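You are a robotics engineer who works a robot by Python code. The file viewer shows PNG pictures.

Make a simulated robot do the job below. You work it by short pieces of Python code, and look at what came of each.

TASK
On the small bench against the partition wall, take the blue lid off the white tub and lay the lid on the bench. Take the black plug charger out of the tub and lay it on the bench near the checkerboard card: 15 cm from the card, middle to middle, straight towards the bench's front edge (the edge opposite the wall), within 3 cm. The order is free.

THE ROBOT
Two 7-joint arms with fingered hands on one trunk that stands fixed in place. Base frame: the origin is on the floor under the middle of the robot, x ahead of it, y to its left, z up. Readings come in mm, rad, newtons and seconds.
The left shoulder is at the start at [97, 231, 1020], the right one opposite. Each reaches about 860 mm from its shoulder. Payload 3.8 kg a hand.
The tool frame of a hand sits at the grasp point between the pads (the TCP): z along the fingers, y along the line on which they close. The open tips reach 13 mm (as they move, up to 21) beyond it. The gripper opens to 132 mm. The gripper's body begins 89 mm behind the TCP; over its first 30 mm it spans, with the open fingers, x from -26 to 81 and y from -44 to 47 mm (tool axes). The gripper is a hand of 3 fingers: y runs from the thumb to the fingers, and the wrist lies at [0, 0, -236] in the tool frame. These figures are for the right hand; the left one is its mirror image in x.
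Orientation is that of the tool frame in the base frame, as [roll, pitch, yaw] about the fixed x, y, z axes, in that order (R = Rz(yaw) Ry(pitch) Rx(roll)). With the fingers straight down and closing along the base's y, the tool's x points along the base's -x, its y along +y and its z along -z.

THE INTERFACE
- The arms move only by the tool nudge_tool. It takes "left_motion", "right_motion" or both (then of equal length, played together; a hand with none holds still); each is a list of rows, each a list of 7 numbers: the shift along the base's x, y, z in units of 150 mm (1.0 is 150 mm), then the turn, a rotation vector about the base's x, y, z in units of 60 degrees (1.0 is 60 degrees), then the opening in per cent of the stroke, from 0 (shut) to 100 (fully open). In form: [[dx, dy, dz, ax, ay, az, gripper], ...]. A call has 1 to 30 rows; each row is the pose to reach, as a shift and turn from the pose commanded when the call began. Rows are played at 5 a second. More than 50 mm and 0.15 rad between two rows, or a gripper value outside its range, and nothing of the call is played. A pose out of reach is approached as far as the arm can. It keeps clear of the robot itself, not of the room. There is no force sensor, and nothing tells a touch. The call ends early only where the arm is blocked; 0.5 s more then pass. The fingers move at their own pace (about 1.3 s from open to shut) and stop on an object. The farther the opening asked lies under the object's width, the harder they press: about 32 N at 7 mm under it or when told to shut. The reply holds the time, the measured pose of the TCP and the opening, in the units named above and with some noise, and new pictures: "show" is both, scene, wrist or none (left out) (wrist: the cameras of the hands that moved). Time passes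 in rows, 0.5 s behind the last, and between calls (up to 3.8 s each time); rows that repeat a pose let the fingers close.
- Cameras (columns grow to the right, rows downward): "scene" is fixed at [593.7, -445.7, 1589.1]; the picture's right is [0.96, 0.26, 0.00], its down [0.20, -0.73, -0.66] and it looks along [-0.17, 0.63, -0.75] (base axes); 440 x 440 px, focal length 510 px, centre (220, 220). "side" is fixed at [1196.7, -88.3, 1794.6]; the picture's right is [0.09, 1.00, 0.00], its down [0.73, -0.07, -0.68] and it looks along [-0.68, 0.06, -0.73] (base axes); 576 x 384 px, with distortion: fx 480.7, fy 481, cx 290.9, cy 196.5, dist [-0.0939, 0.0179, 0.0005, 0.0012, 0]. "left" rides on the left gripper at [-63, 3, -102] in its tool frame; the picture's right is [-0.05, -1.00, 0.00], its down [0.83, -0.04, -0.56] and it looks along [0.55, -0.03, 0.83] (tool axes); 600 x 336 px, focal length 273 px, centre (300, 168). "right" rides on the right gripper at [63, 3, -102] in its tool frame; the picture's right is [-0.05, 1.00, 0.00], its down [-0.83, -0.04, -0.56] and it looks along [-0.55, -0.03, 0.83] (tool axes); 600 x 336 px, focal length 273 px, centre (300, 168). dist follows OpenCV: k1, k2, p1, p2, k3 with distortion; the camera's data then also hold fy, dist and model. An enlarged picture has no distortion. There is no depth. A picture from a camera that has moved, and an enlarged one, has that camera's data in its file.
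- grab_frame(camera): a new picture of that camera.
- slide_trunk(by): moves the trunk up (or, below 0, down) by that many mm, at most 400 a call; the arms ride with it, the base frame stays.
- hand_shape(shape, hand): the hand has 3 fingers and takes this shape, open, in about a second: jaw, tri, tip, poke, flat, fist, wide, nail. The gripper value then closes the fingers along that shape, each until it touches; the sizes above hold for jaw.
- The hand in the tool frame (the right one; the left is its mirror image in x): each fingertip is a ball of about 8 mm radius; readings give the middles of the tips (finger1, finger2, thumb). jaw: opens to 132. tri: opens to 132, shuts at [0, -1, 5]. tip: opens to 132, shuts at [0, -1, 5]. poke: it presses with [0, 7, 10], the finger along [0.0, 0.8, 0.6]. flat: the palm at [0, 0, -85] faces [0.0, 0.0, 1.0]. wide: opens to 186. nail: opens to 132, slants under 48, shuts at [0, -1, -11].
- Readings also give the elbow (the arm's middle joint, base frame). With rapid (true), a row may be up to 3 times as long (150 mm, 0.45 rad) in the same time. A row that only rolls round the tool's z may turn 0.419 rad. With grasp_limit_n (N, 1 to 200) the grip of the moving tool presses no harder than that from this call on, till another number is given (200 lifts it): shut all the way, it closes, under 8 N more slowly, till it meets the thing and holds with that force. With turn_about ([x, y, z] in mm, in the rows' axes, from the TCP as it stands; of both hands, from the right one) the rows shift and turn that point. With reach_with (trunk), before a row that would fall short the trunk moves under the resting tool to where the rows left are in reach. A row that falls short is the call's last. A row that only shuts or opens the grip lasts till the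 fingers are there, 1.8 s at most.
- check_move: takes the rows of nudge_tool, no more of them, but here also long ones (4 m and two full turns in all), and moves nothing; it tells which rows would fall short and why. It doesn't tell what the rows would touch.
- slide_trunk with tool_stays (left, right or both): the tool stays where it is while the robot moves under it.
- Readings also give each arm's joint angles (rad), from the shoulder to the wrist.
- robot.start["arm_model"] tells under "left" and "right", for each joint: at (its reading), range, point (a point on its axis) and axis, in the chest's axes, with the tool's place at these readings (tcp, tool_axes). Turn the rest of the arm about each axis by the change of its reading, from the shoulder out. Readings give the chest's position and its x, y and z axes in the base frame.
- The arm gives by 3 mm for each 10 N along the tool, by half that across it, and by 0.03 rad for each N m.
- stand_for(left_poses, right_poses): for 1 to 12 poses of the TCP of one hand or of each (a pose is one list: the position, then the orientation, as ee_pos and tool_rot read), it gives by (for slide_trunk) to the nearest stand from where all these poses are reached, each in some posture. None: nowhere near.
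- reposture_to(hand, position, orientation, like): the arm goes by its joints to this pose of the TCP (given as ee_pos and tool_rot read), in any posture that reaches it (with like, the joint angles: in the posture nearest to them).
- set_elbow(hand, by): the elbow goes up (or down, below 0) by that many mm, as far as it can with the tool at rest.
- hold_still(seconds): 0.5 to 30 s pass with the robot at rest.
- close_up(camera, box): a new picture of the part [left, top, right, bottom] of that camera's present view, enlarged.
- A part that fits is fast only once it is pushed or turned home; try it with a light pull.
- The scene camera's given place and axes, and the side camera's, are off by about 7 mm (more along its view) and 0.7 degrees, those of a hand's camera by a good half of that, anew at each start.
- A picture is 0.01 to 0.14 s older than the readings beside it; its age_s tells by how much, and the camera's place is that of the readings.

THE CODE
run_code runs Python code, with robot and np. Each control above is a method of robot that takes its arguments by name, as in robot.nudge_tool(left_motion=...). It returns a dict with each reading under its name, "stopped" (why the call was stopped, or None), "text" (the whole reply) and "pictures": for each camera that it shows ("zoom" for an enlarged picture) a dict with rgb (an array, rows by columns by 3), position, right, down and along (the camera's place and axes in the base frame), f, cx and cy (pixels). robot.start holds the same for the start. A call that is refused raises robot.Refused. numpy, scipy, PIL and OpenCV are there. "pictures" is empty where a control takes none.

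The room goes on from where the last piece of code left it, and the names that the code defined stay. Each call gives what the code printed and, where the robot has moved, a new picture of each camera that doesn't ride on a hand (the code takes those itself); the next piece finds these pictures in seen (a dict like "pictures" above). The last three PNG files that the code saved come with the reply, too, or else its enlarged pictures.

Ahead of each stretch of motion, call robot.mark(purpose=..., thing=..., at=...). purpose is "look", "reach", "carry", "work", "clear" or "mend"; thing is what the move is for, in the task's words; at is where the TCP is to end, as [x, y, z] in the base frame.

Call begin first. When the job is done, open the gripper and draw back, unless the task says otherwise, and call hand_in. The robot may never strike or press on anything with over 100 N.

Request:
begin()

```text
The code runs in /workdir/runs/start0.
time: 0.0
left_ee_pos: [467.1, 153.9, 1135.9]
left_tool_rot: [-3.141, 0.0, -3.141]
left_grip_width: 131.9
left_shape: jaw
left_fingertips: [[-11.9, 74.0, 5.3], [12.3, 74.2, 4.8], [0.4, -75.2, 3.8]]
left_joint angles: [2.876, 1.098, -1.532, 1.374, -0.918, 2.011, -0.571]
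left_elbow: [305.7, 362.7, 1228.3]
right_ee_pos: [424.6, -202.0, 1043.5]
right_tool_rot: [-3.141, 0.0, 3.141]
right_grip_width: 131.9
right_shape: jaw
right_fingertips: [[12.0, 73.7, 5.4], [-11.7, 74.3, 4.1], [0.1, -74.0, 3.4]]
right_joint angles: [2.426, 1.342, -1.056, 1.85, 2.131, -2.011, -0.337]
right_elbow: [313.5, -442.7, 1141.7]
trunk travel left (down, up): [-300.0, 182.0]
chest position: [55.1, -0.0, 1001.7]
chest axes: [[0.8433, 0.0, -0.5375], [0.0, 1.0, 0.0], [0.5375, 0.0, 0.8433]]
at 0 s; pictures: scene, side
```

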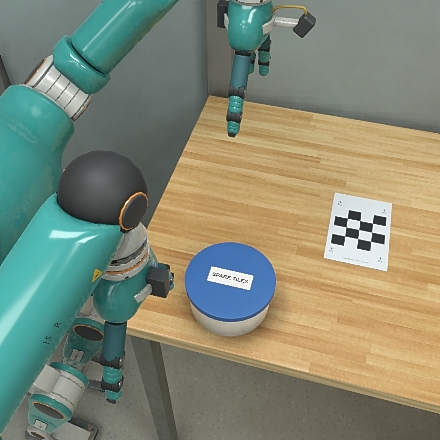

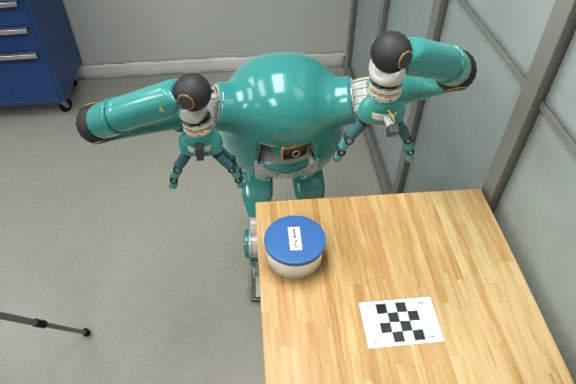

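```python
import json, cv2
from PIL import Image
print(robot.start.keys())
for k,v in robot.start['pictures'].items():
    print(k,{a:b for a,b in v.items() if a!='rgb'})
print(robot.start['arm_model'])
z1=robot.close_up(camera='scene',box=[170,225,290,345])
z2=robot.close_up(camera='side',box=[245,195,345,295])
z3=robot.close_up(camera='scene',box=[300,175,415,290])
for i,z in enumerate([z1,z2,z3]):
    p=z['pictures']['zoom']; print({a:b for a,b in p.items() if a!='rgb'}, p['rgb'].shape)
    Image.fromarray(p['rgb']).save(f'z{i}.png')
```

```text
dict_keys(['stopped', 'text', 'time', 'left_ee_pos', 'left_tool_rot', 'left_grip_width', 'left_shape', 'left_fingertips', 'left_joint angles', 'left_elbow', 'right_ee_pos', 'right_tool_rot', 'right_grip_width', 'right_shape', 'right_fingertips', 'right_joint angles', 'right_elbow', 'trunk travel left (down, up)', 'chest position', 'chest axes', 'pictures', 'arm_model'])
scene {'position': array([ 593.7, -445.7, 1589.1]), 'right': array([0.9644, 0.2645, 0.    ]), 'down': array([ 0.1995, -0.7274, -0.6565]), 'along': array([-0.1737,  0.6332, -0.7543]), 'f': 509.6, 'cx': 220.0, 'cy': 220.0, 'age_s': 0.064}
right {'position': array([ 360.8, -198.9, 1146.3]), 'right': array([5.390e-02, 9.986e-01, 9.000e-04]), 'down': array([ 0.83  , -0.0453,  0.556 ]), 'along': array([ 0.5552, -0.0292, -0.8312]), 'f': 273.1, 'cx': 300.0, 'cy': 168.0, 'age_s': 0.049}
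left {'position': array([ 531.7,  157.2, 1238.9]), 'right': array([ 5.300e-02, -9.986e-01,  1.000e-04]), 'down': array([-0.8313, -0.044 ,  0.5541]), 'along': array([-0.5534, -0.0294, -0.8324]), 'f': 273.1, 'cx': 300.0, 'cy': 168.0, 'age_s': 0.03}
side {'position': array([1196.7,  -88.3, 1794.6]), 'right': array([0.0936, 0.9956, 0.    ]), 'down': array([ 0.7277, -0.0684, -0.6825]), 'along': array([-0.6795,  0.0639, -0.7309]), 'f': 480.7, 'cx': 290.9, 'cy': 196.5, 'fy': 481.0, 'dist': array([-0.0939,  0.0179,  0.0005,  0.0012,  0.    ]), 'model': 'radial', 'age_s': 0.09}
{'left': {'at': [2.87648, 1.09834, -1.53275, 1.3741, -0.91717, 2.00992, -0.57037], 'range': [[-1.15192, 2.96706], [-0.40143, 2.56563], [-2.56563, 2.56563], [0.03491, 2.51327], [-2.86234, 2.86234], [-2.00713, 2.00713], [-3.00197, 3.00197]], 'point': [[20.0, 173.9, 0.0], [25.4, 231.1, 38.3], [43.0, 278.0, 121.0], [88.8, 361.6, 327.7], [110.7, 308.2, 409.0], [147.9, 154.1, 534.7], [177.4, 154.1, 488.4]], 'axis': [[0.0, -0.9553, -0.2955], [-0.965, -0.0775, 0.2504], [-0.1829, -0.4852, -0.8551], [0.9715, 0.0442, -0.2329], [-0.1837, 0.7616, -0.6215], [0.7097, 0.5402, 0.4522], [-0.5375, 0.0002, 0.8433]], 'slides': [False, False, False, False, False, False, False], 'tcp': [274.9, 154.1, 335.4], 'tool_axes': [[-0.8433, -0.0003, -0.5375], [-0.0001, 1.0, -0.0003], [0.5375, -0.0002, -0.8433]]}, 'right': {'at': [2.42636, 1.34146, -1.05645, 1.85092, 2.13087, -2.0101, -0.33772], 'range': [[-1.15192, 2.96706], [-0.40143, 2.56563], [-2.56563, 2.56563], [0.03491, 2.51327], [-2.86234, 2.86234], [-2.00713, 2.00713], [-3.00197, 3.00197]], 'point': [[20.0, -173.9, 0.0], [33.4, -232.3, 34.2], [65.4, -301.2, 94.1], [143.7, -441.7, 255.2], [156.5, -375.1, 328.3], [161.6, -202.4, 433.7], [191.2, -202.4, 387.3]], 'axis': [[0.0, -0.9553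, 0.2955], [0.755, -0.1938, -0.6265], [0.3311, -0.712, 0.6193], [-0.9358, -0.1633, 0.3126], [0.0251, 0.8532, 0.521], [0.7951, -0.333, 0.5069], [0.5378, 0.0006, -0.8431]], 'slides': [False, False, False, False, False, False, False], 'tcp': [288.7, -202.3, 234.4], 'tool_axes': [[-0.8431, 0.0018, -0.5378], [0.0012, 1.0, 0.0015], [0.5378, 0.0006, -0.8431]]}}
{'position': array([ 593.7, -445.7, 1589.1]), 'right': array([0.9644, 0.2645, 0.    ]), 'down': array([ 0.1995, -0.7274, -0.6565]), 'along': array([-0.1737,  0.6332, -0.7543]), 'f': 1868.4, 'cx': 183.3, 'cy': -18.3, 'age_s': 0.064} (440, 440, 3)
{'position': array([1196.7,  -88.3, 1794.6]), 'right': array([0.0936, 0.9956, 0.    ]), 'down': array([ 0.7277, -0.0684, -0.6825]), 'along': array([-0.6795,  0.0639, -0.7309]), 'f': 1839.0, 'cx': 272.3, 'cy': 5.6, 'age_s': 0.09} (384, 576, 3)
{'position': array([ 593.7, -445.7, 1589.1]), 'right': array([0.9644, 0.2645, 0.    ]), 'down': array([ 0.1995, -0.7274, -0.6565]), 'along': array([-0.1737,  0.6332, -0.7543]), 'f': 1949.7, 'cx': -306.1, 'cy': 172.2, 'age_s': 0.064} (440, 440, 3)
at 0 s; pictures: z0.png, z1.png, z2.png
```

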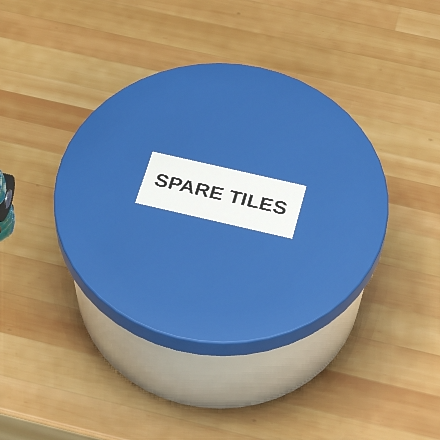

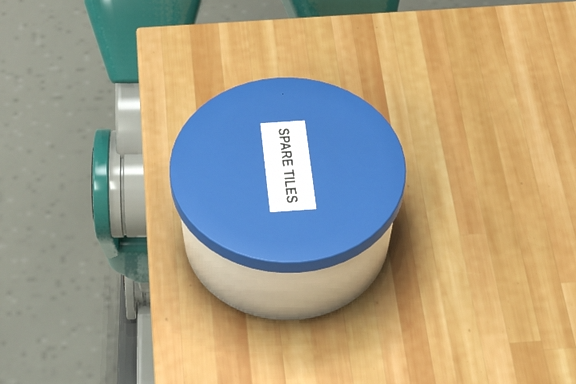

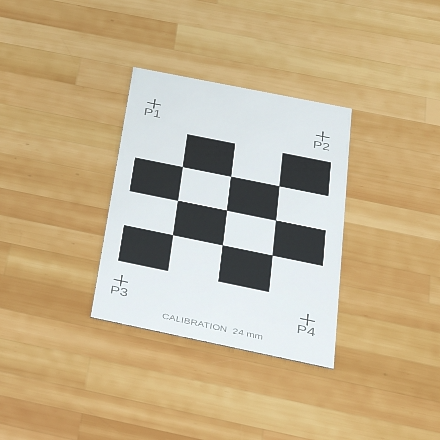

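```python
z4=robot.close_up(camera='side',box=[345,280,455,360])
p=z4['pictures']['zoom']; print({a:b for a,b in p.items() if a!='rgb'}, p['rgb'].shape)
Image.fromarray(p['rgb']).save('z3.png')
S=robot.start['pictures']
Image.fromarray(S['right']['rgb']).resize((1200,672),Image.LANCZOS).save('r.png')
Image.fromarray(S['left']['rgb']).resize((1200,672),Image.LANCZOS).save('l.png')
```

```text
{'position': array([1196.7,  -88.3, 1794.6]), 'right': array([0.0936, 0.9956, 0.    ]), 'down': array([ 0.7277, -0.0684, -0.6825]), 'along': array([-0.6795,  0.0639, -0.7309]), 'f': 2223.4, 'cx': -224.7, 'cy': -387.3, 'age_s': 0.09} (384, 576, 3)
at 0 s; pictures: z3.png, r.png, l.png
```

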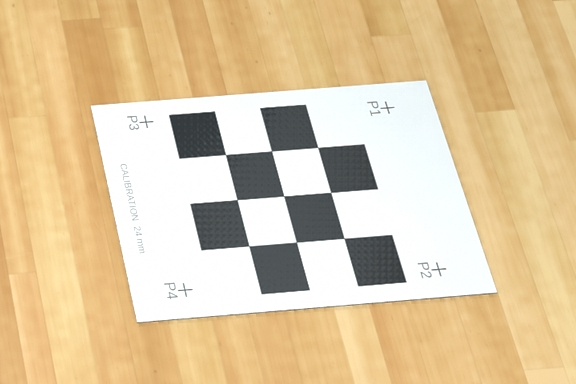

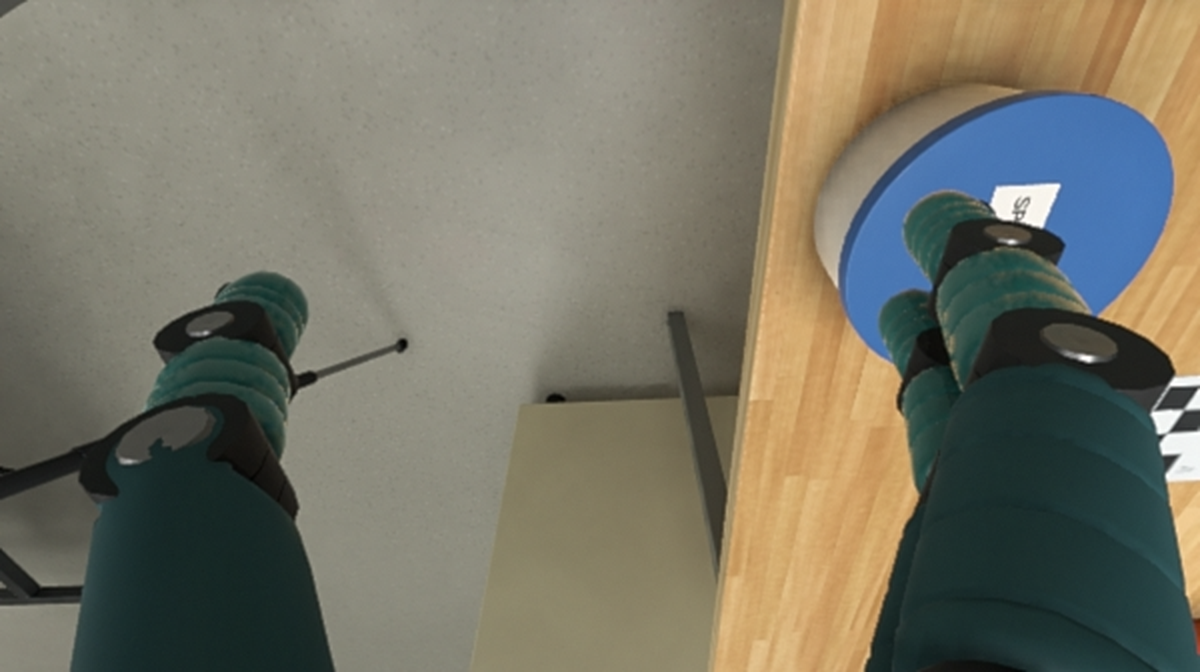

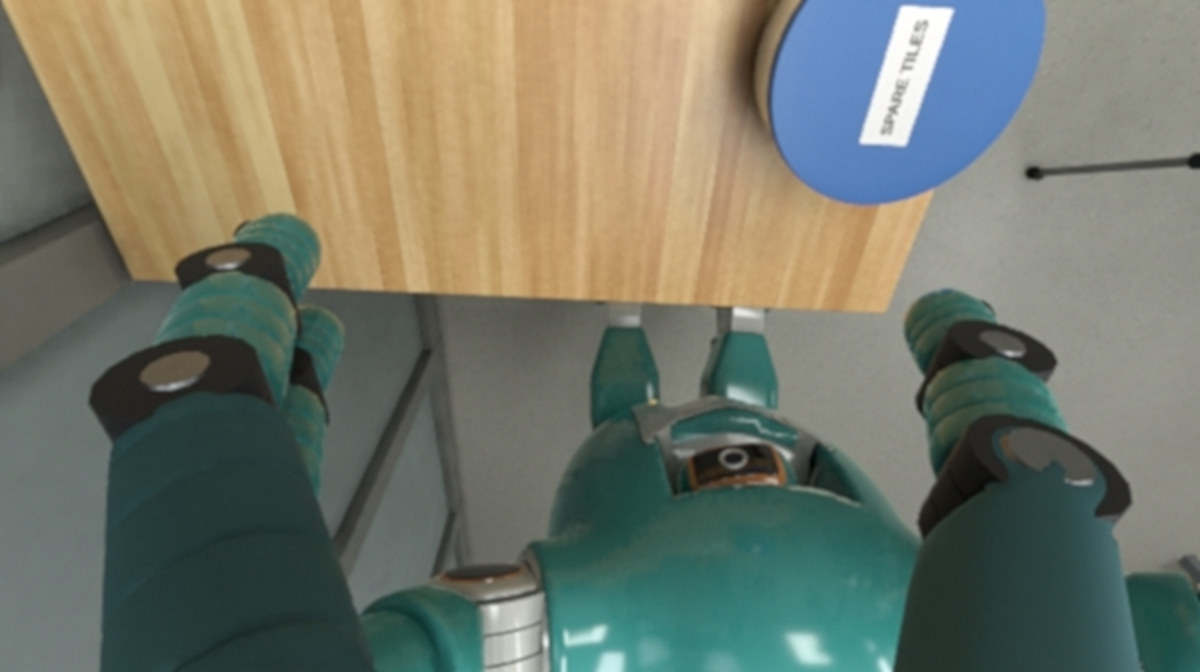

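```python
def ray(p,u,v):
    if 'dist' in p and p['dist'] is not None:
        K=np.array([[p['f'],0,p['cx']],[0,p.get('fy',p['f']),p['cy']],[0,0,1]])
        x,y=cv2.undistortPoints(np.array([[[u,v]]],float),K,np.array(p['dist']))[0,0]
    else:
        x=(u-p['cx'])/p['f']; y=(v-p['cy'])/p['f']
    d=np.array(p['along'])+x*np.array(p['right'])+y*np.array(p['down'])
    return np.array(p['position'],float),d/np.linalg.norm(d)
def tri(*obs):
    A=np.zeros((3,3));b=np.zeros(3);rs=[]
    for p,u,v in obs:
        o,d=ray(p,u,v);M=np.eye(3)-np.outer(d,d);A+=M;b+=M@o;rs.append((o,M))
    X=np.linalg.solve(A,b)
    return X.round(1),[round(float(np.linalg.norm(M@(X-o))),1) for o,M in rs]
def onz(p,u,v,z):
    o,d=ray(p,u,v);return (o+d*(z-o[2])/d[2])
def proj(p,X):
    d=np.array(X,float)-p['position']
    x=d@p['right']/(d@p['along']);y=d@p['down']/(d@p['along'])
    if 'dist' in p:
        k1,k2,p1,p2,k3=p['dist'];r2=x*x+y*y;k=1+k1*r2+k2*r2*r2
        x,y=x*k+2*p1*x*y+p2*(r2+2*x*x),y*k+p1*(r2+2*y*y)+2*p2*x*y
    return np.array([p['cx']+p['f']*x,p['cy']+p.get('fy',p['f'])*y])
Z1,Z2,Z3,Z4=[z['pictures']['zoom'] for z in (z1,z2,z3,z4)]
print('card')
for a,b in [((153.5,103.5),(387,107.5)),((322.5,136),(438,269.5)),((121,280.5),(146,122)),((307,319.5),(185,290)),((133,67),(426,80.5)),((352,109),(497,293)),((91,317),(91.5,105)),((334,368.5),(137,322.5)),((227,211),(285,196.5))]:
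    print(tri((Z3,*a),(Z4,*b)))
print('label')
L=S['left'];R=S['right']
for a,b,c in [((152,151.5),(304.5,120.5),(860/2,144/2)),((306.5,185.5),(316.5,209),(900/2,5/2)),((293,239),(270,212),(954/2,8/2)),((135.5,202.5),(260.5,123),(907/2,146/2))]:
    print(tri((Z1,*a),(Z2,*b)),tri((Z1,*a),(Z2,*b),(L,*c)))
print(tri((Z1,152,151.5),(Z2,304.5,120.5),(L,430,72),(R,1061/2,183/2)))
print(tri((Z1,135.5,202.5),(Z2,260.5,123),(L,907/2,73),(R,996/2,185/2)))
print('corners')
print(tri((Z2,137,28),(L,888/2,312/2)))
print(tri((S['scene'],208,96),(S['side'],481,189),(L,132/2,279/2)))
```

```text
card
(array([650.6, 273.3, 841.1]), [16.6, 16.6])
(array([736.6, 273. , 841.5]), [16.6, 16.6])
(array([648.6, 153.8, 840.8]), [15.7, 15.7])
(array([736.5, 154. , 840.7]), [15.6, 15.6])
(array([637.2, 296.8, 840.9]), [16.8, 16.8])
(array([750.2, 296.8, 841. ]), [16.6, 16.6])
(array([637.3, 128.8, 840.7]), [15.1, 15.1])
(array([750.3, 128.7, 840.8]), [15.4, 15.4])
(array([693.8, 211.4, 840.5]), [15.8, 15.8])
label
(array([460.6,   8.8, 911.8]), [14.0, 14.0]) (array([460.7,   6.3, 915.9]), [13.4, 15.0, 3.9])
(array([530.2,   9. , 912.1]), [13.9, 13.9]) (array([529.2,   6.9, 914.5]), [13.4, 14.7, 4.1])
(array([530.6, -19.1, 912.3]), [13.5, 13.5]) (array([529.5, -21. , 914.6]), [13.0, 14.3, 4.1])
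(array([461. , -18.9, 912.2]), [13.6, 13.6]) (array([461. , -21.1, 916.1]), [12.9, 14.6, 3.7])
(array([456.2,   5.9, 908.3]), [16.2, 13.3, 5.6, 6.8])
(array([456.2, -22. , 908.1]), [16.1, 12.8, 5.7, 7.5])
corners
(array([ 303.4, -103.9,  828.1]), [5.9, 5.9])
(array([297.9, 546. , 831.2]), [21.9, 18.8, 6.7])
at 0 s; pictures: none, as the robot has not moved
```

```python
from scipy.spatial.transform import Rotation as Rot
def tips(r,h):
    Rm=Rot.from_euler('xyz',r[h+'_tool_rot']).as_matrix()
    return np.array(r[h+'_ee_pos'])+np.array(r[h+'_fingertips'])@Rm.T
st=robot.start
def zoom(cam,box):
    return robot.close_up(camera=cam,box=box)['pictures']['zoom']
def show(p,pts,name,sc=2):
    im=cv2.resize(p['rgb'],None,fx=sc,fy=sc,interpolation=cv2.INTER_CUBIC).copy()
    for X in pts:
        u,v=proj(p,X)
        cv2.drawMarker(im,(int(round(u*sc)),int(round(v*sc))),(255,0,0),cv2.MARKER_CROSS,10,1)
    if name: Image.fromarray(im).save(name)
    return im
TL=tips(st,'left');TR=tips(st,'right');print(TL,TR)
A1=zoom('scene',[205,55,295,145]);A2=zoom('scene',[70,330,160,420])
A3=zoom('side',[155,140,260,210]);A4=zoom('side',[322,110,427,180])
Image.fromarray(np.hstack([show(A1,TL,None),show(A2,TR,None)])).save('a.png')
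show(A3,TR,'b.png');show(A4,TL,'c.png')
```

```text
[[ 478.95614342  227.90388552 1130.55614457]
 [ 454.75602896  228.08983956 1131.05602595]
 [ 466.74456894   78.69753727 1132.14456821]] [[ 412.64367877 -128.29611437 1038.05632238]
 [ 436.34403066 -127.70939002 1039.35596656]
 [ 424.45614247 -276.00192976 1040.14385696]]
at 0 s; pictures: a.png, b.png, c.png
```

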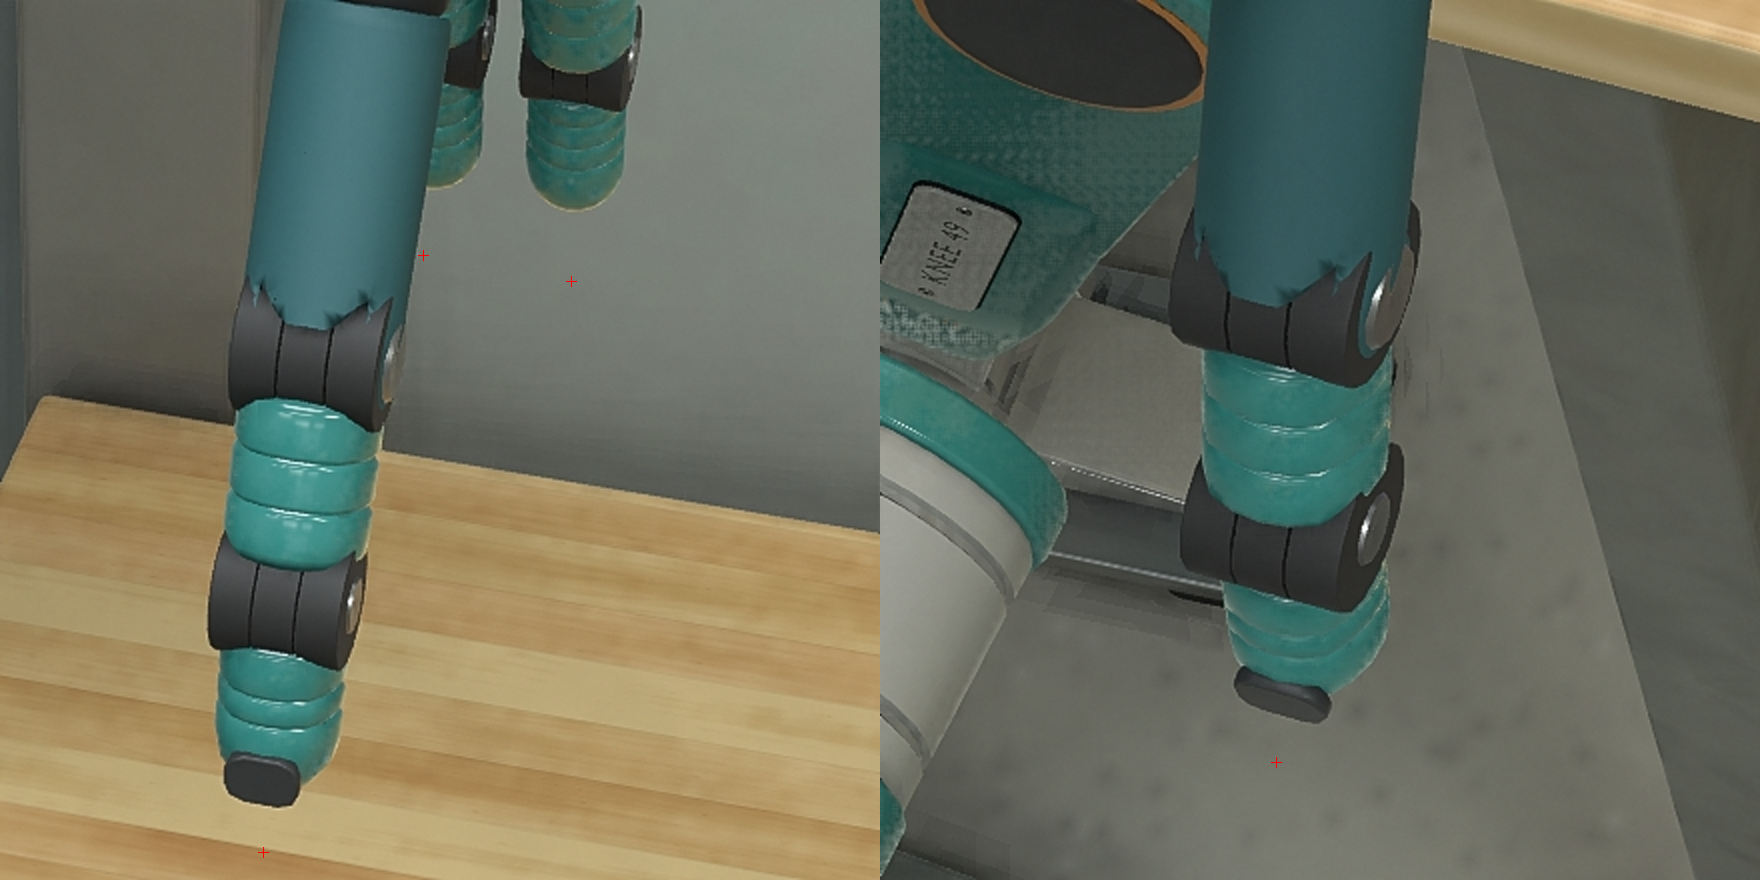

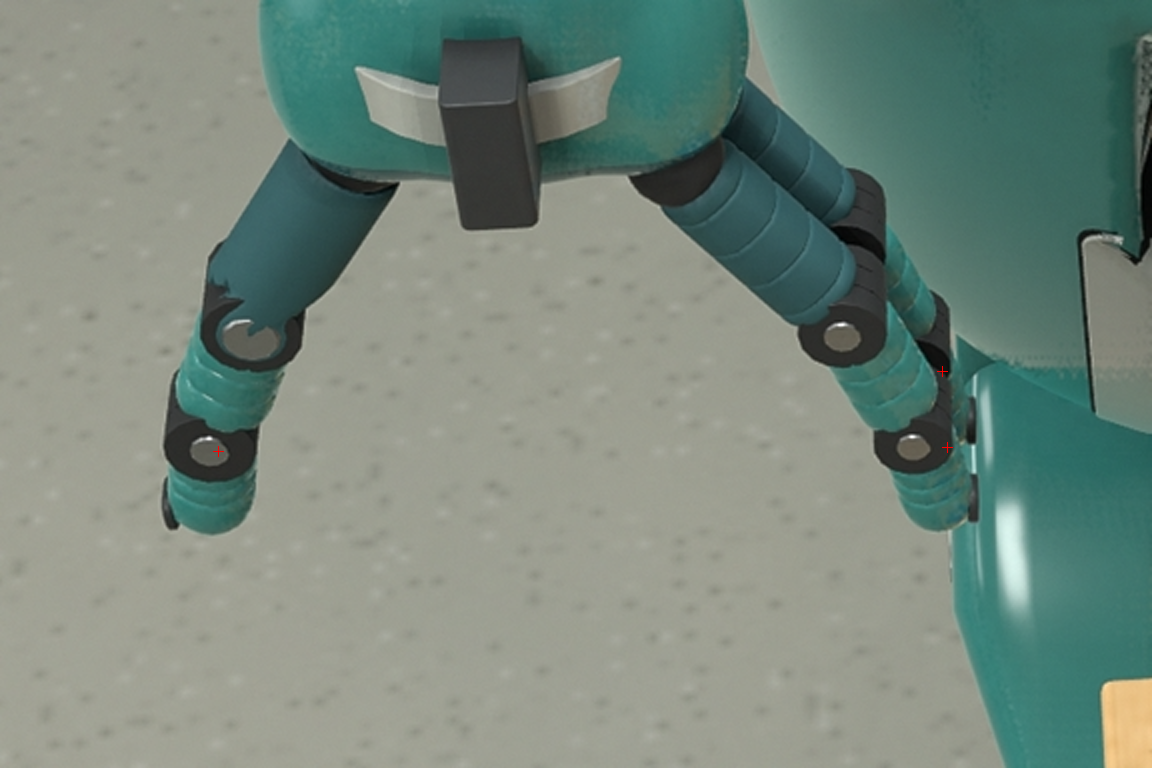

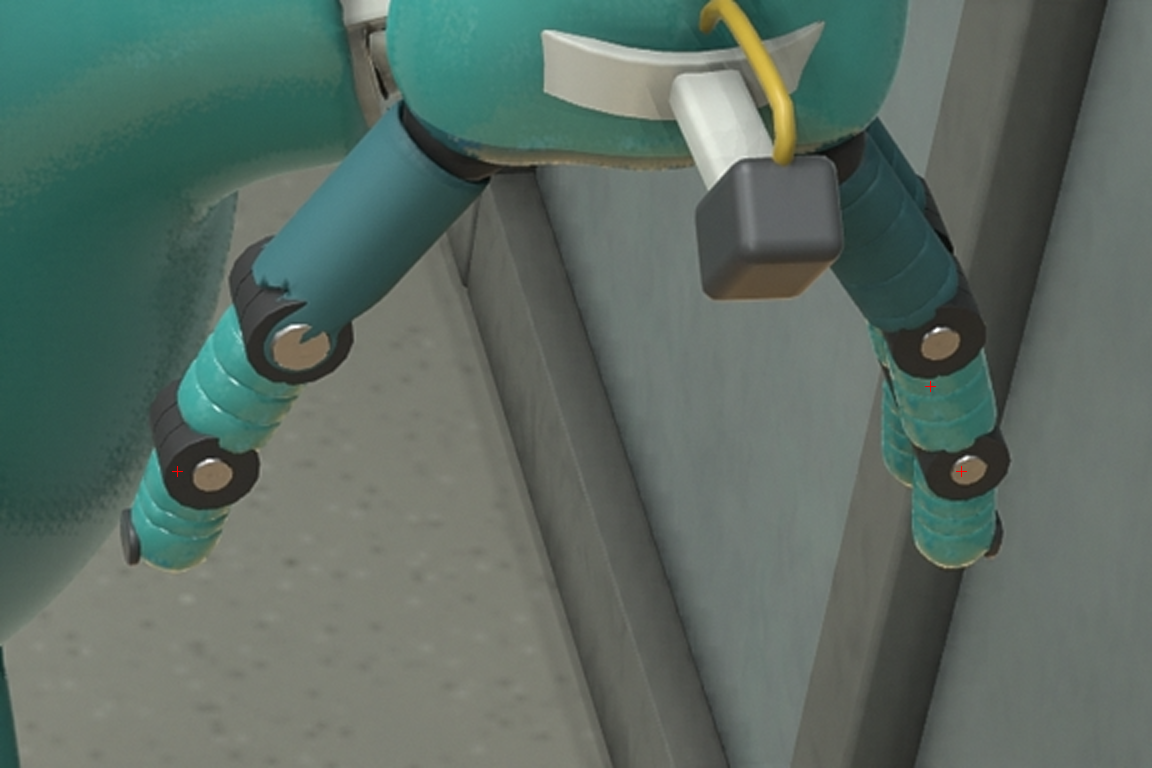

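```python
B1=zoom('left',[370,0,560,170]);B2=zoom('right',[395,30,600,190])
show(B1,TL,'a.png');show(B2,TR,'b.png')
Image.fromarray(np.vstack([show(S['left'],TL,None),show(S['right'],TR,None)])).save('c.png')
print(B1['rgb'].shape,B2['rgb'].shape)
```

```text
(336, 600, 3) (336, 600, 3)
at 0 s; pictures: a.png, b.png, c.png
```

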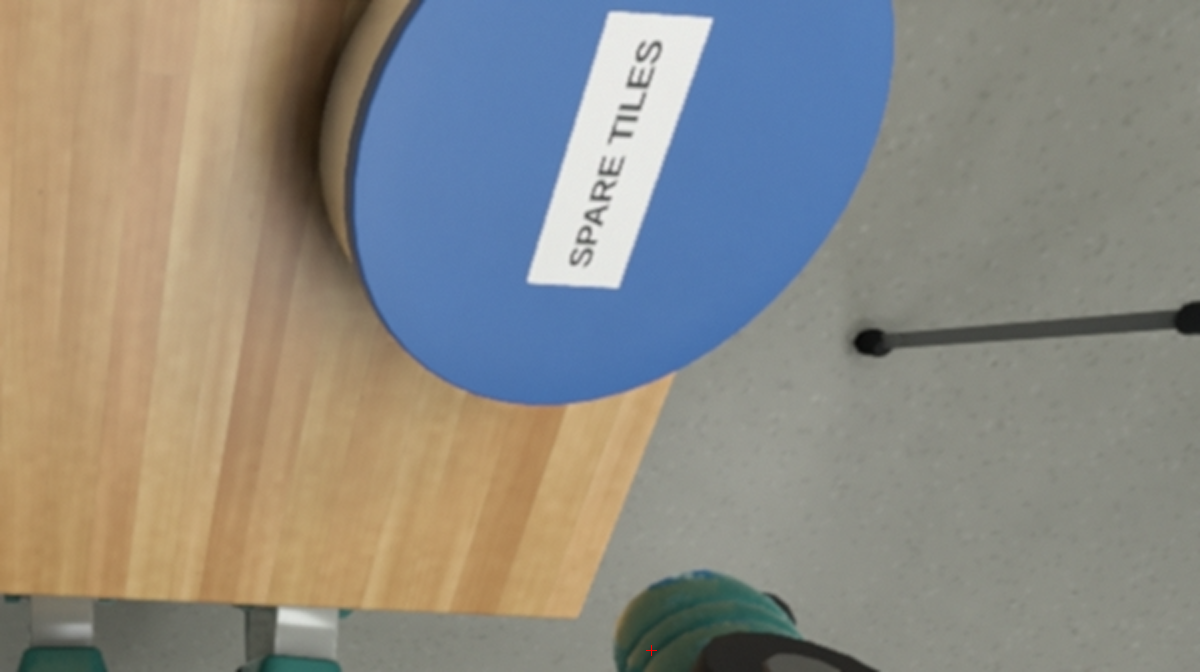

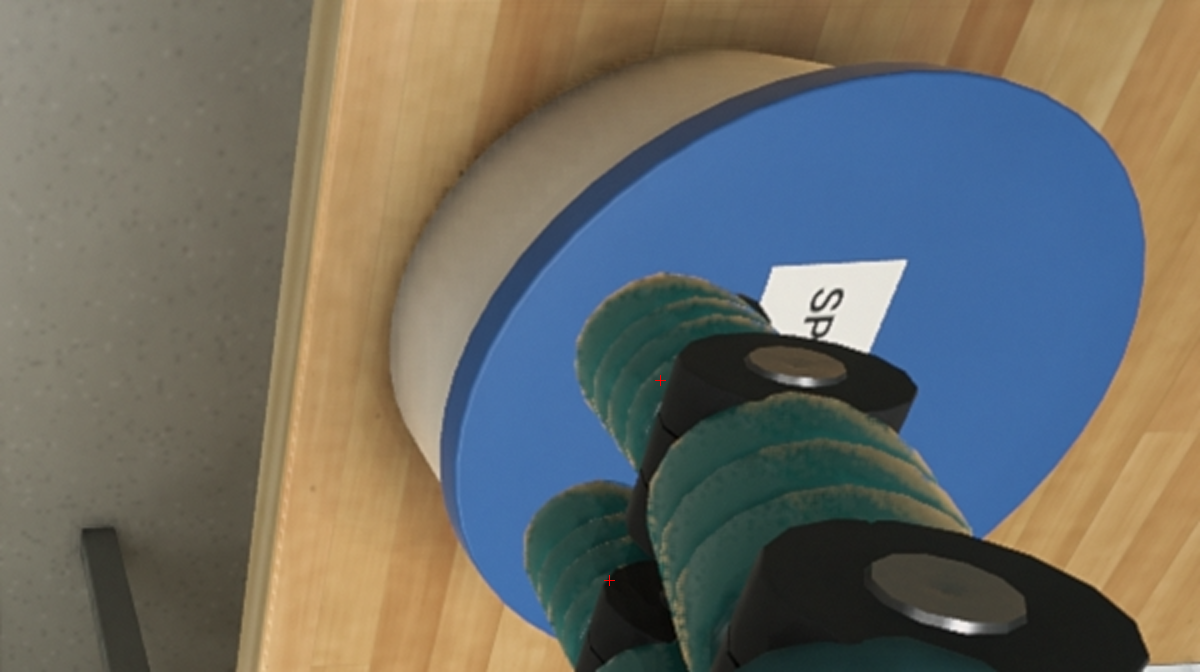

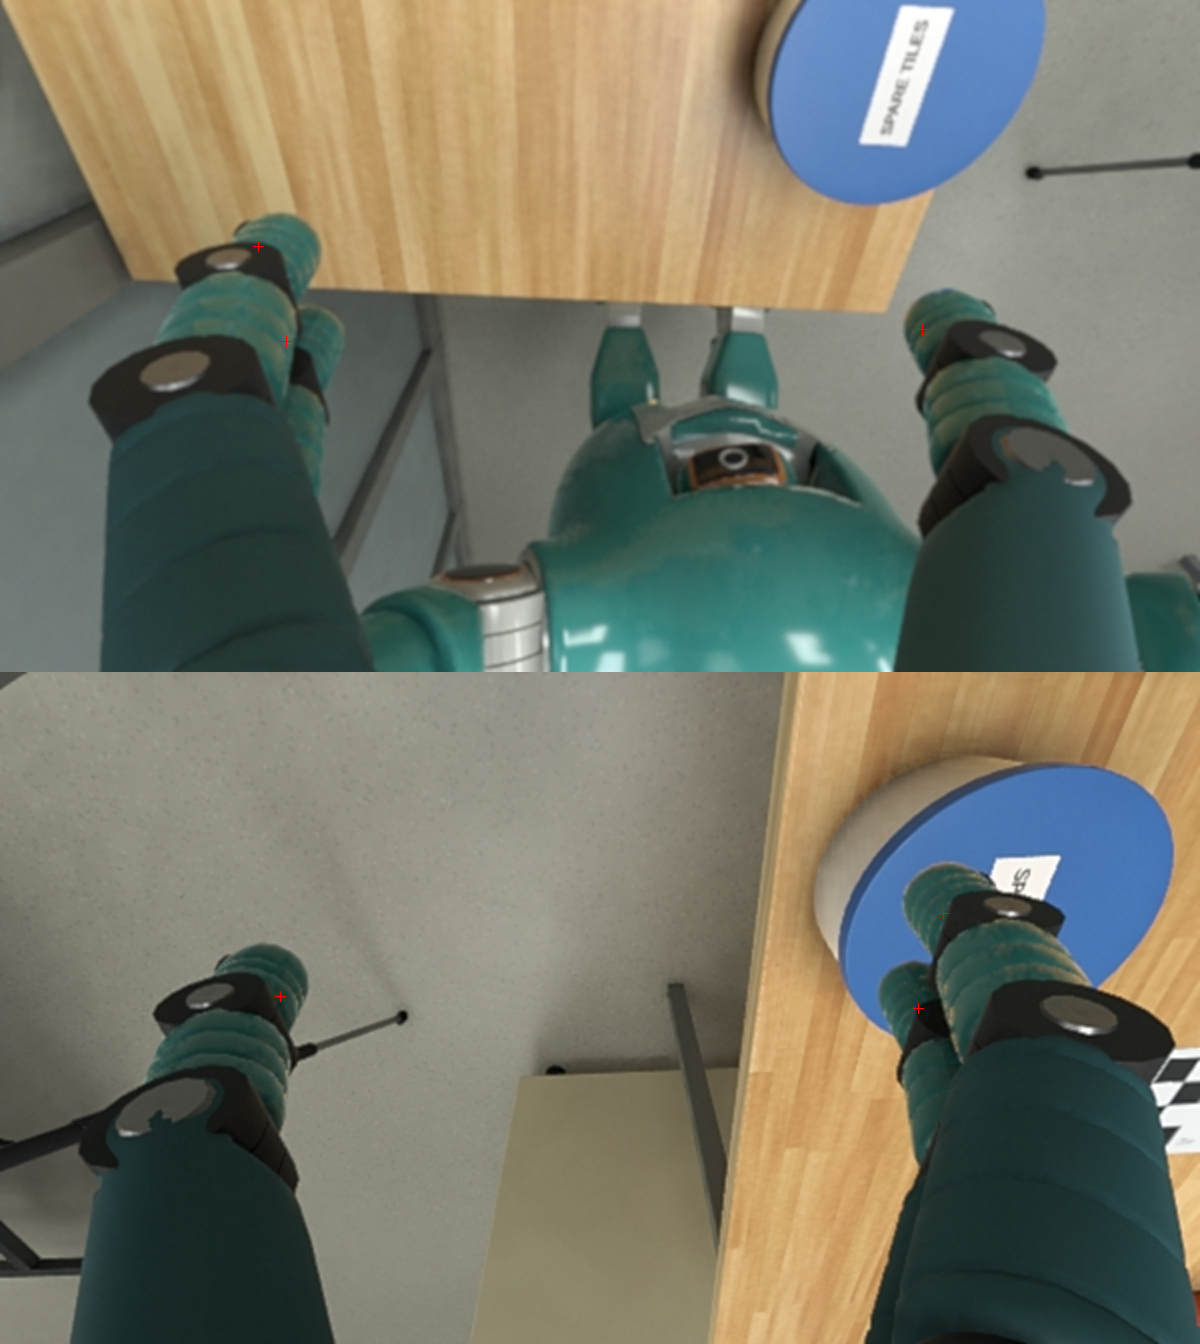

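```python
from scipy.optimize import least_squares
cams=['scene','side','left','right']
def corr(p,c):
    # c: 3 translation (camera axes), 3 rotation (camera axes)
    M=np.array([p['right'],p['down'],p['along']]).T
    q=dict(p);q['position']=np.array(p['position'])+M@c[:3]
    M2=M@Rot.from_rotvec(c[3:]).as_matrix()
    q['right'],q['down'],q['along']=M2.T
    return q
obs=[] # cam, pic, name, u, v, sigma px
def add(cam,p,n,u,v,s): obs.append((cam,p,n,u,v,s))
known={'L1':TL[0],'L2':TL[1],'LT':TL[2],'R1':TR[0],'R2':TR[1],'RT':TR[2]}
add('scene',A1,'L1',576/2,162/2,2);add('scene',A1,'L2',433/2,141/2,3);add('scene',A1,'LT',278/2,731/2,4);add('scene',A2,'RT',428/2,622/2,5)
add('side',A3,'RT',211/2,493/2,2);add('side',A3,'R2',935/2,494/2,2);add('side',A4,'LT',177/2,530/2,2);add('side',A4,'L1',953/2,528/2,2);add('side',A4,'L2',920/2,448/2,4)
add('left',L,'L1',279/2,250/2,2);add('left',L,'L2',308/2,339/2,2);add('left',L,'LT',948/2,328/2,2)
add('right',R,'RT',264/2,311/2,2);add('right',R,'R1',946/2,229/2,2);add('right',R,'R2',916/2,323/2,2)
card=[((153.5,103.5),(387,107.5)),((322.5,136),(438,269.5)),((121,280.5),(146,122)),((307,319.5),(185,290)),((133,67),(426,80.5)),((352,109),(497,293)),((91,317),(91.5,105)),((334,368.5),(137,322.5)),((227,211),(285,196.5))]
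free={}
for i,(a,b) in enumerate(card):
    add('scene',Z3,f'c{i}',*a,1);add('side',Z4,f'c{i}',*b,1);free[f'c{i}']=tri((Z3,*a),(Z4,*b))[0]
for i,(a,b,c) in enumerate([((152,151.5),(304.5,120.5),(527/2,283/2)),((306.5,185.5),(316.5,209),(608/2,11/2)),((293,239),(270,212),(714/2,17/2)),((135.5,202.5),(260.5,123),(619/2,289/2))]):
    add('scene',Z1,f'l{i}',*a,1);add('side',Z2,f'l{i}',*b,1);add('left',B1,f'l{i}',*c,1);free[f'l{i}']=tri((Z1,*a),(Z2,*b))[0]
add('right',B2,'l0',907/2,259/2,1);add('right',B2,'l3',772/2,266/2,1)
add('side',Z2,'b0',137,28,1.5);add('left',B1,'b0',579/2,618/2,1.5);free['b0']=np.array([303,-104,830.])
add('scene',A1,'b1',46/2,395/2,3);add('side',S['side'],'b1',481,189,1);add('left',L,'b1',132/2,279/2,1);free['b1']=np.array([298,546,830.])
def solve():
    names=list(free)
    def res(x,verbose=False):
        C={c:x[6*i:6*i+6] for i,c in enumerate(cams)}
        P=dict(known);P.update({n:x[25+3*i:28+3*i] for i,n in enumerate(names)})
        r=[]
        for cam,p,n,u,v,s in obs:
            e=(proj(corr(p,C[cam]),P[n])-[u-.5*0,v-.5*0])/s;r+=list(e)
            if verbose: print(cam,n,(e*s).round(1))
        for c in cams:
            k=1 if c in('scene','side') else .55
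            r+=list(C[c][:3]/(k*np.array([5,5,9])))+list(C[c][3:]/(k*0.012))
        for n in names:
            if n[0] in 'cb': r.append((P[n][2]-x[24])/1.)
        for i in (1,2,3): r.append((P[f'l{i}'][2]-P['l0'][2])/.5)
        return np.array(r)
    x0=np.concatenate([np.zeros(24),[835]]+[free[n] for n in names])
    s=least_squares(res,x0,x_scale='jac')
    res(s.x,True)
    C={c:s.x[6*i:6*i+6] for i,c in enumerate(cams)}
    P={n:s.x[25+3*i:28+3*i] for i,n in enumerate(names)}
    cov=np.linalg.inv(s.jac.T@s.jac);sd=np.sqrt(np.diag(cov))
    for c in cams: print(c,C[c][:3].round(1),np.degrees(C[c][3:]).round(2))
    print('table',s.x[24],sd[24])
    for i,n in enumerate(names): print(n,P[n].round(1),sd[25+3*i:28+3*i].round(1))
    return C,P,s.x[24]
C,P,ZT=solve()
```

```text
scene L1 [0.7 0.7]
scene L2 [-1.9 -1.9]
scene LT [-2.5  0.4]
scene RT [ 1.1 -1.3]
side RT [-0.7  0.2]
side R2 [2.  0.2]
side LT [-2.7 -1.8]
side L1 [0.8 2. ]
side L2 [ 1.8 -0.6]
left L1 [ 0.3 -1.6]
left L2 [-1.1  1.3]
left LT [-0.7  0.3]
right RT [0.4 0.6]
right R1 [-1.5 -1.1]
right R2 [1.  1.2]
scene c0 [0.  0.2]
side c0 [ 0.1 -0.1]
scene c1 [0.1 0.3]
side c1 [ 0.2 -0.2]
scene c2 [-0.   0.2]
side c2 [ 0.2 -0.1]
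scene c3 [0.1 0.2]
side c3 [ 0.1 -0.2]
scene c4 [0.1 0. ]
side c4 [-0.  -0.1]
scene c5 [ 0.1 -0.2]
side c5 [-0.1  0. ]
scene c6 [-0.4 -0.4]
side c6 [-0.3  0.6]
scene c7 [0.  0.2]
side c7 [ 0.1 -0.1]
scene c8 [-0.1 -0.5]
side c8 [-0.3  0.3]
scene l0 [0.4 0.1]
side l0 [ 0.1 -0.4]
left l0 [-0.2  0.3]
scene l1 [0.3 0.1]
side l1 [ 0.2 -0.2]
left l1 [0.2 0.3]
scene l2 [-0.2 -0.1]
side l2 [0.1 0.1]
left l2 [ 0.1 -0.1]
scene l3 [-0.3  0.3]
side l3 [-0.2  0.1]
left l3 [-0.2 -0.5]
right l0 [-0.2 -0.1]
right l3 [0.4 0.1]
side b0 [ 0.1 -0.1]
left b0 [ 0.2 -0. ]
scene b1 [ 1.1 -1.1]
side b1 [-0.4 -0.4]
left b1 [0.2 0. ]
scene [-3.8  6.7 -1.7] [-0.83  0.16  0.18]
side [-0.  -0.3  0.6] [ 0.55  0.1  -0.42]
left [-4.7 -0.2  0.8] [-0.03 -0.15  0.1 ]
right [1.2 2.3 2.9] [-0.1   0.21 -0.08]
table 831.2731752054983 1.5635931321309433
c0 [645.2 271.1 831.3] [1.1 1.2 1.7]
c1 [731.8 270.9 831.4] [1.1 1.2 1.8]
c2 [643.1 150.5 831.5] [1.  0.9 1.6]
c3 [731.6 150.6 831.2] [1.  1.  1.6]
c4 [631.7 294.8 831.2] [1.1 1.3 1.7]
c5 [745.6 294.7 831. ] [1.1 1.3 1.8]
c6 [631.8 125.3 831.6] [1.  0.9 1.5]
c7 [745.5 125.1 831.4] [1.  0.9 1.6]
c8 [688.7 208.5 831.1] [1.  1.1 1.7]
l0 [454.2   4.4 904.9] [0.7 0.6 0.9]
l1 [524.3   4.7 904.8] [0.7 0.6 1. ]
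l2 [524.5 -23.7 904.9] [0.7 0.6 1. ]
l3 [454.3 -23.6 905. ] [0.7 0.6 0.9]
b0 [297.3 -98.4 831.2] [1.9 1.3 1.7]
b1 [297.6 543.2 831.1] [2.3 3.1 1.9]
at 0 s; pictures: none, as the robot has not moved
```

```python
def cp(cam,p): return corr(p,C[cam])
def circ(c,r,z,n=72): 
    t=np.linspace(0,2*np.pi,n,endpoint=False);return np.c_[c[0]+r*np.cos(t),c[1]+r*np.sin(t),np.full(n,z)]
def fitc(pts):
    pts=np.array(pts)[:,:2]
    s=least_squares(lambda x:np.linalg.norm(pts-x[:2],axis=1)-x[2],[*pts.mean(0),70]);return s.x.round(1),np.abs(s.fun).max().round(1)
z1c,z2c,b1c,b2c=cp('scene',Z1),cp('side',Z2),cp('left',B1),cp('right',B2)
pts=[onz(z1c,u,v,904.5) for u,v in [(54,200),(220,63),(388,205),(100,104),(340,107),(225,341)]]
print(fitc(pts))
pts=[onz(z2c,u,v,904.5) for u,v in [(170,170),(287,77),(406,168),(295,261)]]
print(fitc(pts))
def dots(p,pts,name=None,sc=2,col=(255,0,0),im=None):
    if im is None: im=cv2.resize(p['rgb'],None,fx=sc,fy=sc,interpolation=cv2.INTER_CUBIC).copy()
    for X in pts:
        u,v=proj(p,X); cv2.circle(im,(int(round(u*sc)),int(round(v*sc))),1,col,-1)
    if name: Image.fromarray(im).save(name)
    return im
c0=(489.3,-9.5)
pp=np.vstack([circ(c0,76,904.5),circ(c0,76,894.5),circ(c0,70,831)])
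dots(z1c,pp,'a.png');dots(z2c,pp,'b.png');dots(b2c,pp,'c.png')
sc=cp('scene',S['scene']);sd=cp('side',S['side'])
for u,v in [(257,203),(264,383),(481,189),(574,380)]: print(onz(sd,u,v,ZT).round())
for u,v in [(133,329),(439,413),(208,96),(439,132)]: print(onz(sc,u,v,ZT).round())
```

```text
(array([488.8,  -9.2,  72.4]), np.float64(0.5))
(array([489. ,  -9.4,  72.5]), np.float64(0.2))
[300. -95. 831.]
[ 802. -102.  831.]
[299. 544. 831.]
[864. 545. 831.]
[ 349. -100.  831.]
[ 833. -111.  831.]
[294. 538. 831.]
[838. 546. 831.]
at 0 s; pictures: a.png, b.png, c.png
```

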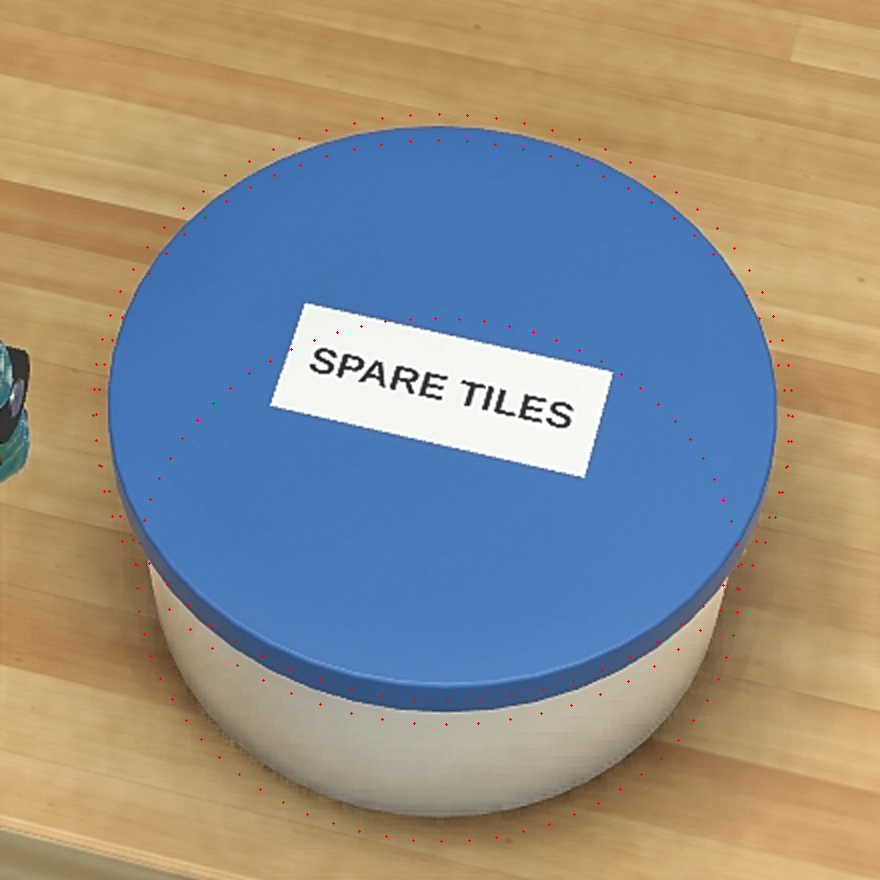

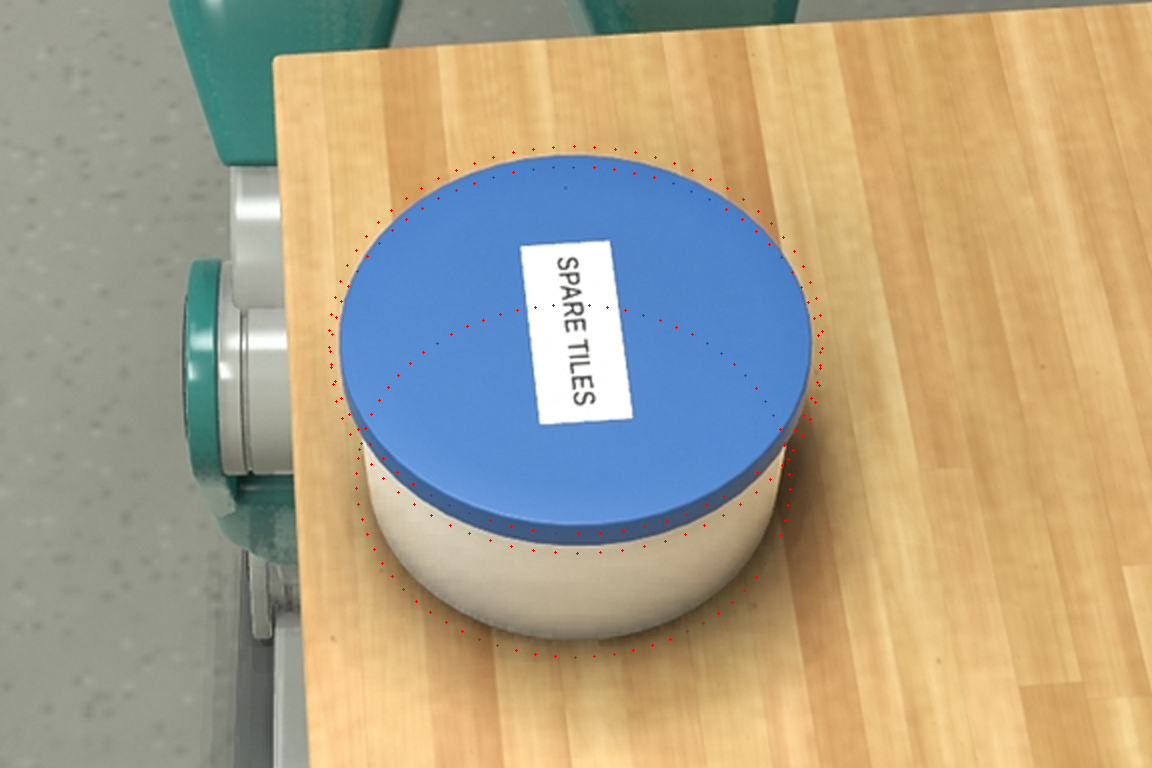

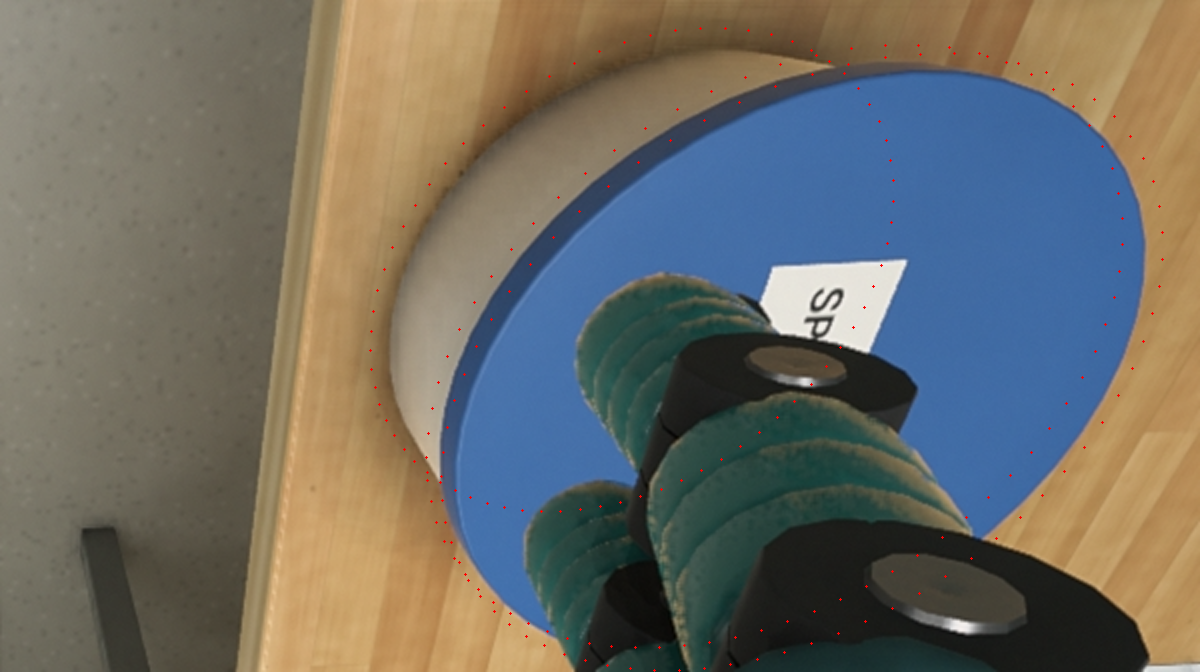

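```python
def Rdown(yaw=0,tilt=0,tdir=0):
    # fingers down, turned by yaw (deg) about base z; then tips leaned by tilt (deg) towards heading tdir
    R0=Rot.from_matrix(np.diag([-1.,1,-1]))
    ax=np.array([np.sin(np.radians(tdir)),-np.cos(np.radians(tdir)),0])
    return Rot.from_rotvec(ax*np.radians(tilt))*Rot.from_euler('z',yaw,degrees=True)*R0
def pose(p,Rr): return [float(x) for x in p]+[float(x) for x in Rr.as_euler('xyz')]
print(Rdown(0,20,0).as_matrix().round(2))
for h in ('left','right'):
    for yaw in (-90,-45,0,45,90):
        r=robot.stand_for(**{h+'_poses':[pose((489,-9,850),Rdown(yaw)),pose((489,-9,980),Rdown(yaw)),pose((689,60,845),Rdown(yaw)),pose((689,60,930),Rdown(yaw))]})
        print(h,yaw,r['text'])
def row(dp,Rr,R0,g): return [*(np.array(dp)/150),*((Rr*R0.inv()).as_rotvec()/np.radians(60)),g]
R0=Rdown()
lp=np.array(st['left_ee_pos']);rp=np.array(st['right_ee_pos'])
for yaw in (-45,0,45):
    r=robot.check_move(left_motion=[row(np.array(p)-lp,Rdown(yaw),R0,100) for p in [(489,-9,960),(489,-9,900),(489,-9,950),(470,200,950),(470,200,836)]]);print(yaw,r['text'])
```

```text
[[-0.94  0.    0.34]
 [ 0.    1.    0.  ]
 [-0.34  0.   -0.94]]
left -90 by: None
left -45 by: None
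left 0 by: None
left 45 by: None
left 90 by: None
right -90 by: None
right -45 by: None
right 0 by: None
right 45 by: None
right 90 by: None
-45 every row is in reach
left fingertips at the last pose, as now bent (base frame): [[531.0, 244.0, 832.0], [514.0, 261.0, 832.0], [417.0, 147.0, 833.0]]
0 every row is in reach
left fingertips at the last pose, as now bent (base frame): [[482.0, 274.0, 832.0], [458.0, 274.0, 832.0], [470.0, 125.0, 833.0]]
45 every row is in reach
left fingertips at the last pose, as now bent (base frame): [[426.0, 261.0, 832.0], [409.0, 244.0, 832.0], [523.0, 147.0, 833.0]]
at 0 s; pictures: scene, side
```

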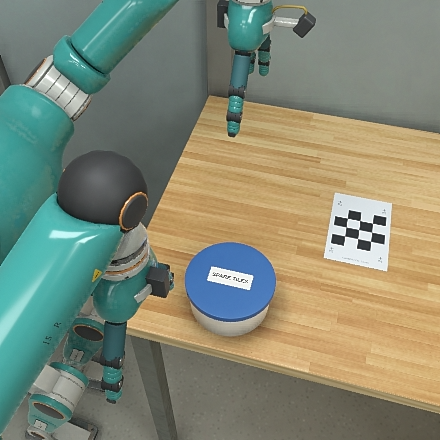

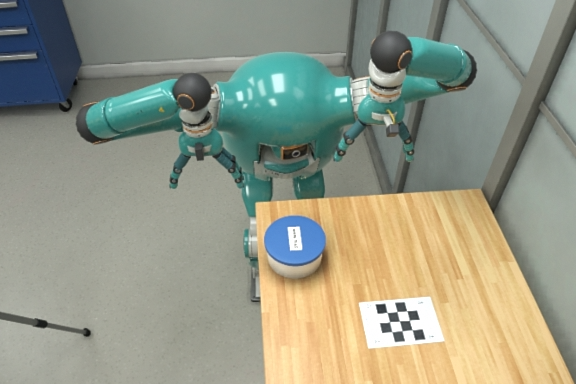

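```python
for h,p0 in (('left',lp),('right',rp)):
    for tilt in (0,5,10,15,20,30):
        td=-16 if h=='left' else 26
        out=[]
        for z in (845,900):
            r=robot.stand_for(**{h+'_poses':[pose((689,60,z),Rdown(0,tilt,td))]})
            out.append(r['text'])
        print(h,tilt,out)
print(robot.check_move(left_motion=[row(np.array(p)-lp,Rdown(0),R0,100) for p in [(489,-9,960),(600,30,900),(660,60,870),(689,60,845)]])['text'])
print(robot.check_move(right_motion=[row(np.array(p)-rp,Rdown(0),R0,100) for p in [(489,-9,960),(600,30,900),(660,60,870),(689,60,845)]])['text'])
```

```text
left 0 ['by: None', 'by: None']
left 5 ['by: None', 'by: None']
left 10 ['by: 0.0', 'by: 0.0']
left 15 ['by: 0.0', 'by: 0.0']
left 20 ['by: 0.0', 'by: 0.0']
left 30 ['by: 0.0', 'by: 0.0']
right 0 ['by: None', 'by: None']
right 5 ['by: None', 'by: None']
right 10 ['by: None', 'by: None']
right 15 ['by: None', 'by: None']
right 20 ['by: 0.0', 'by: 0.0']
right 30 ['by: 0.0', 'by: 0.0']
every row is in reach
left fingertips at the last pose, as now bent (base frame): [[701.0, 134.0, 841.0], [677.0, 134.0, 841.0], [689.0, -15.0, 842.0]]
right hand would fall short: row 3, 4 (row 3: the arm is stretched; short by 16.0 mm and 0.0 rad; no clear posture reaches the last pose from here; it does with the tool turned by [0.367, -0.367, 0.0] rad about the base axes; with reach_with the robot looks for a place from which the rows are in reach)
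right fingertips at the last pose, as now bent (base frame): [[677.0, 134.0, 841.0], [701.0, 134.0, 841.0], [689.0, -15.0, 842.0]]
at 0 s; pictures: scene, side
```

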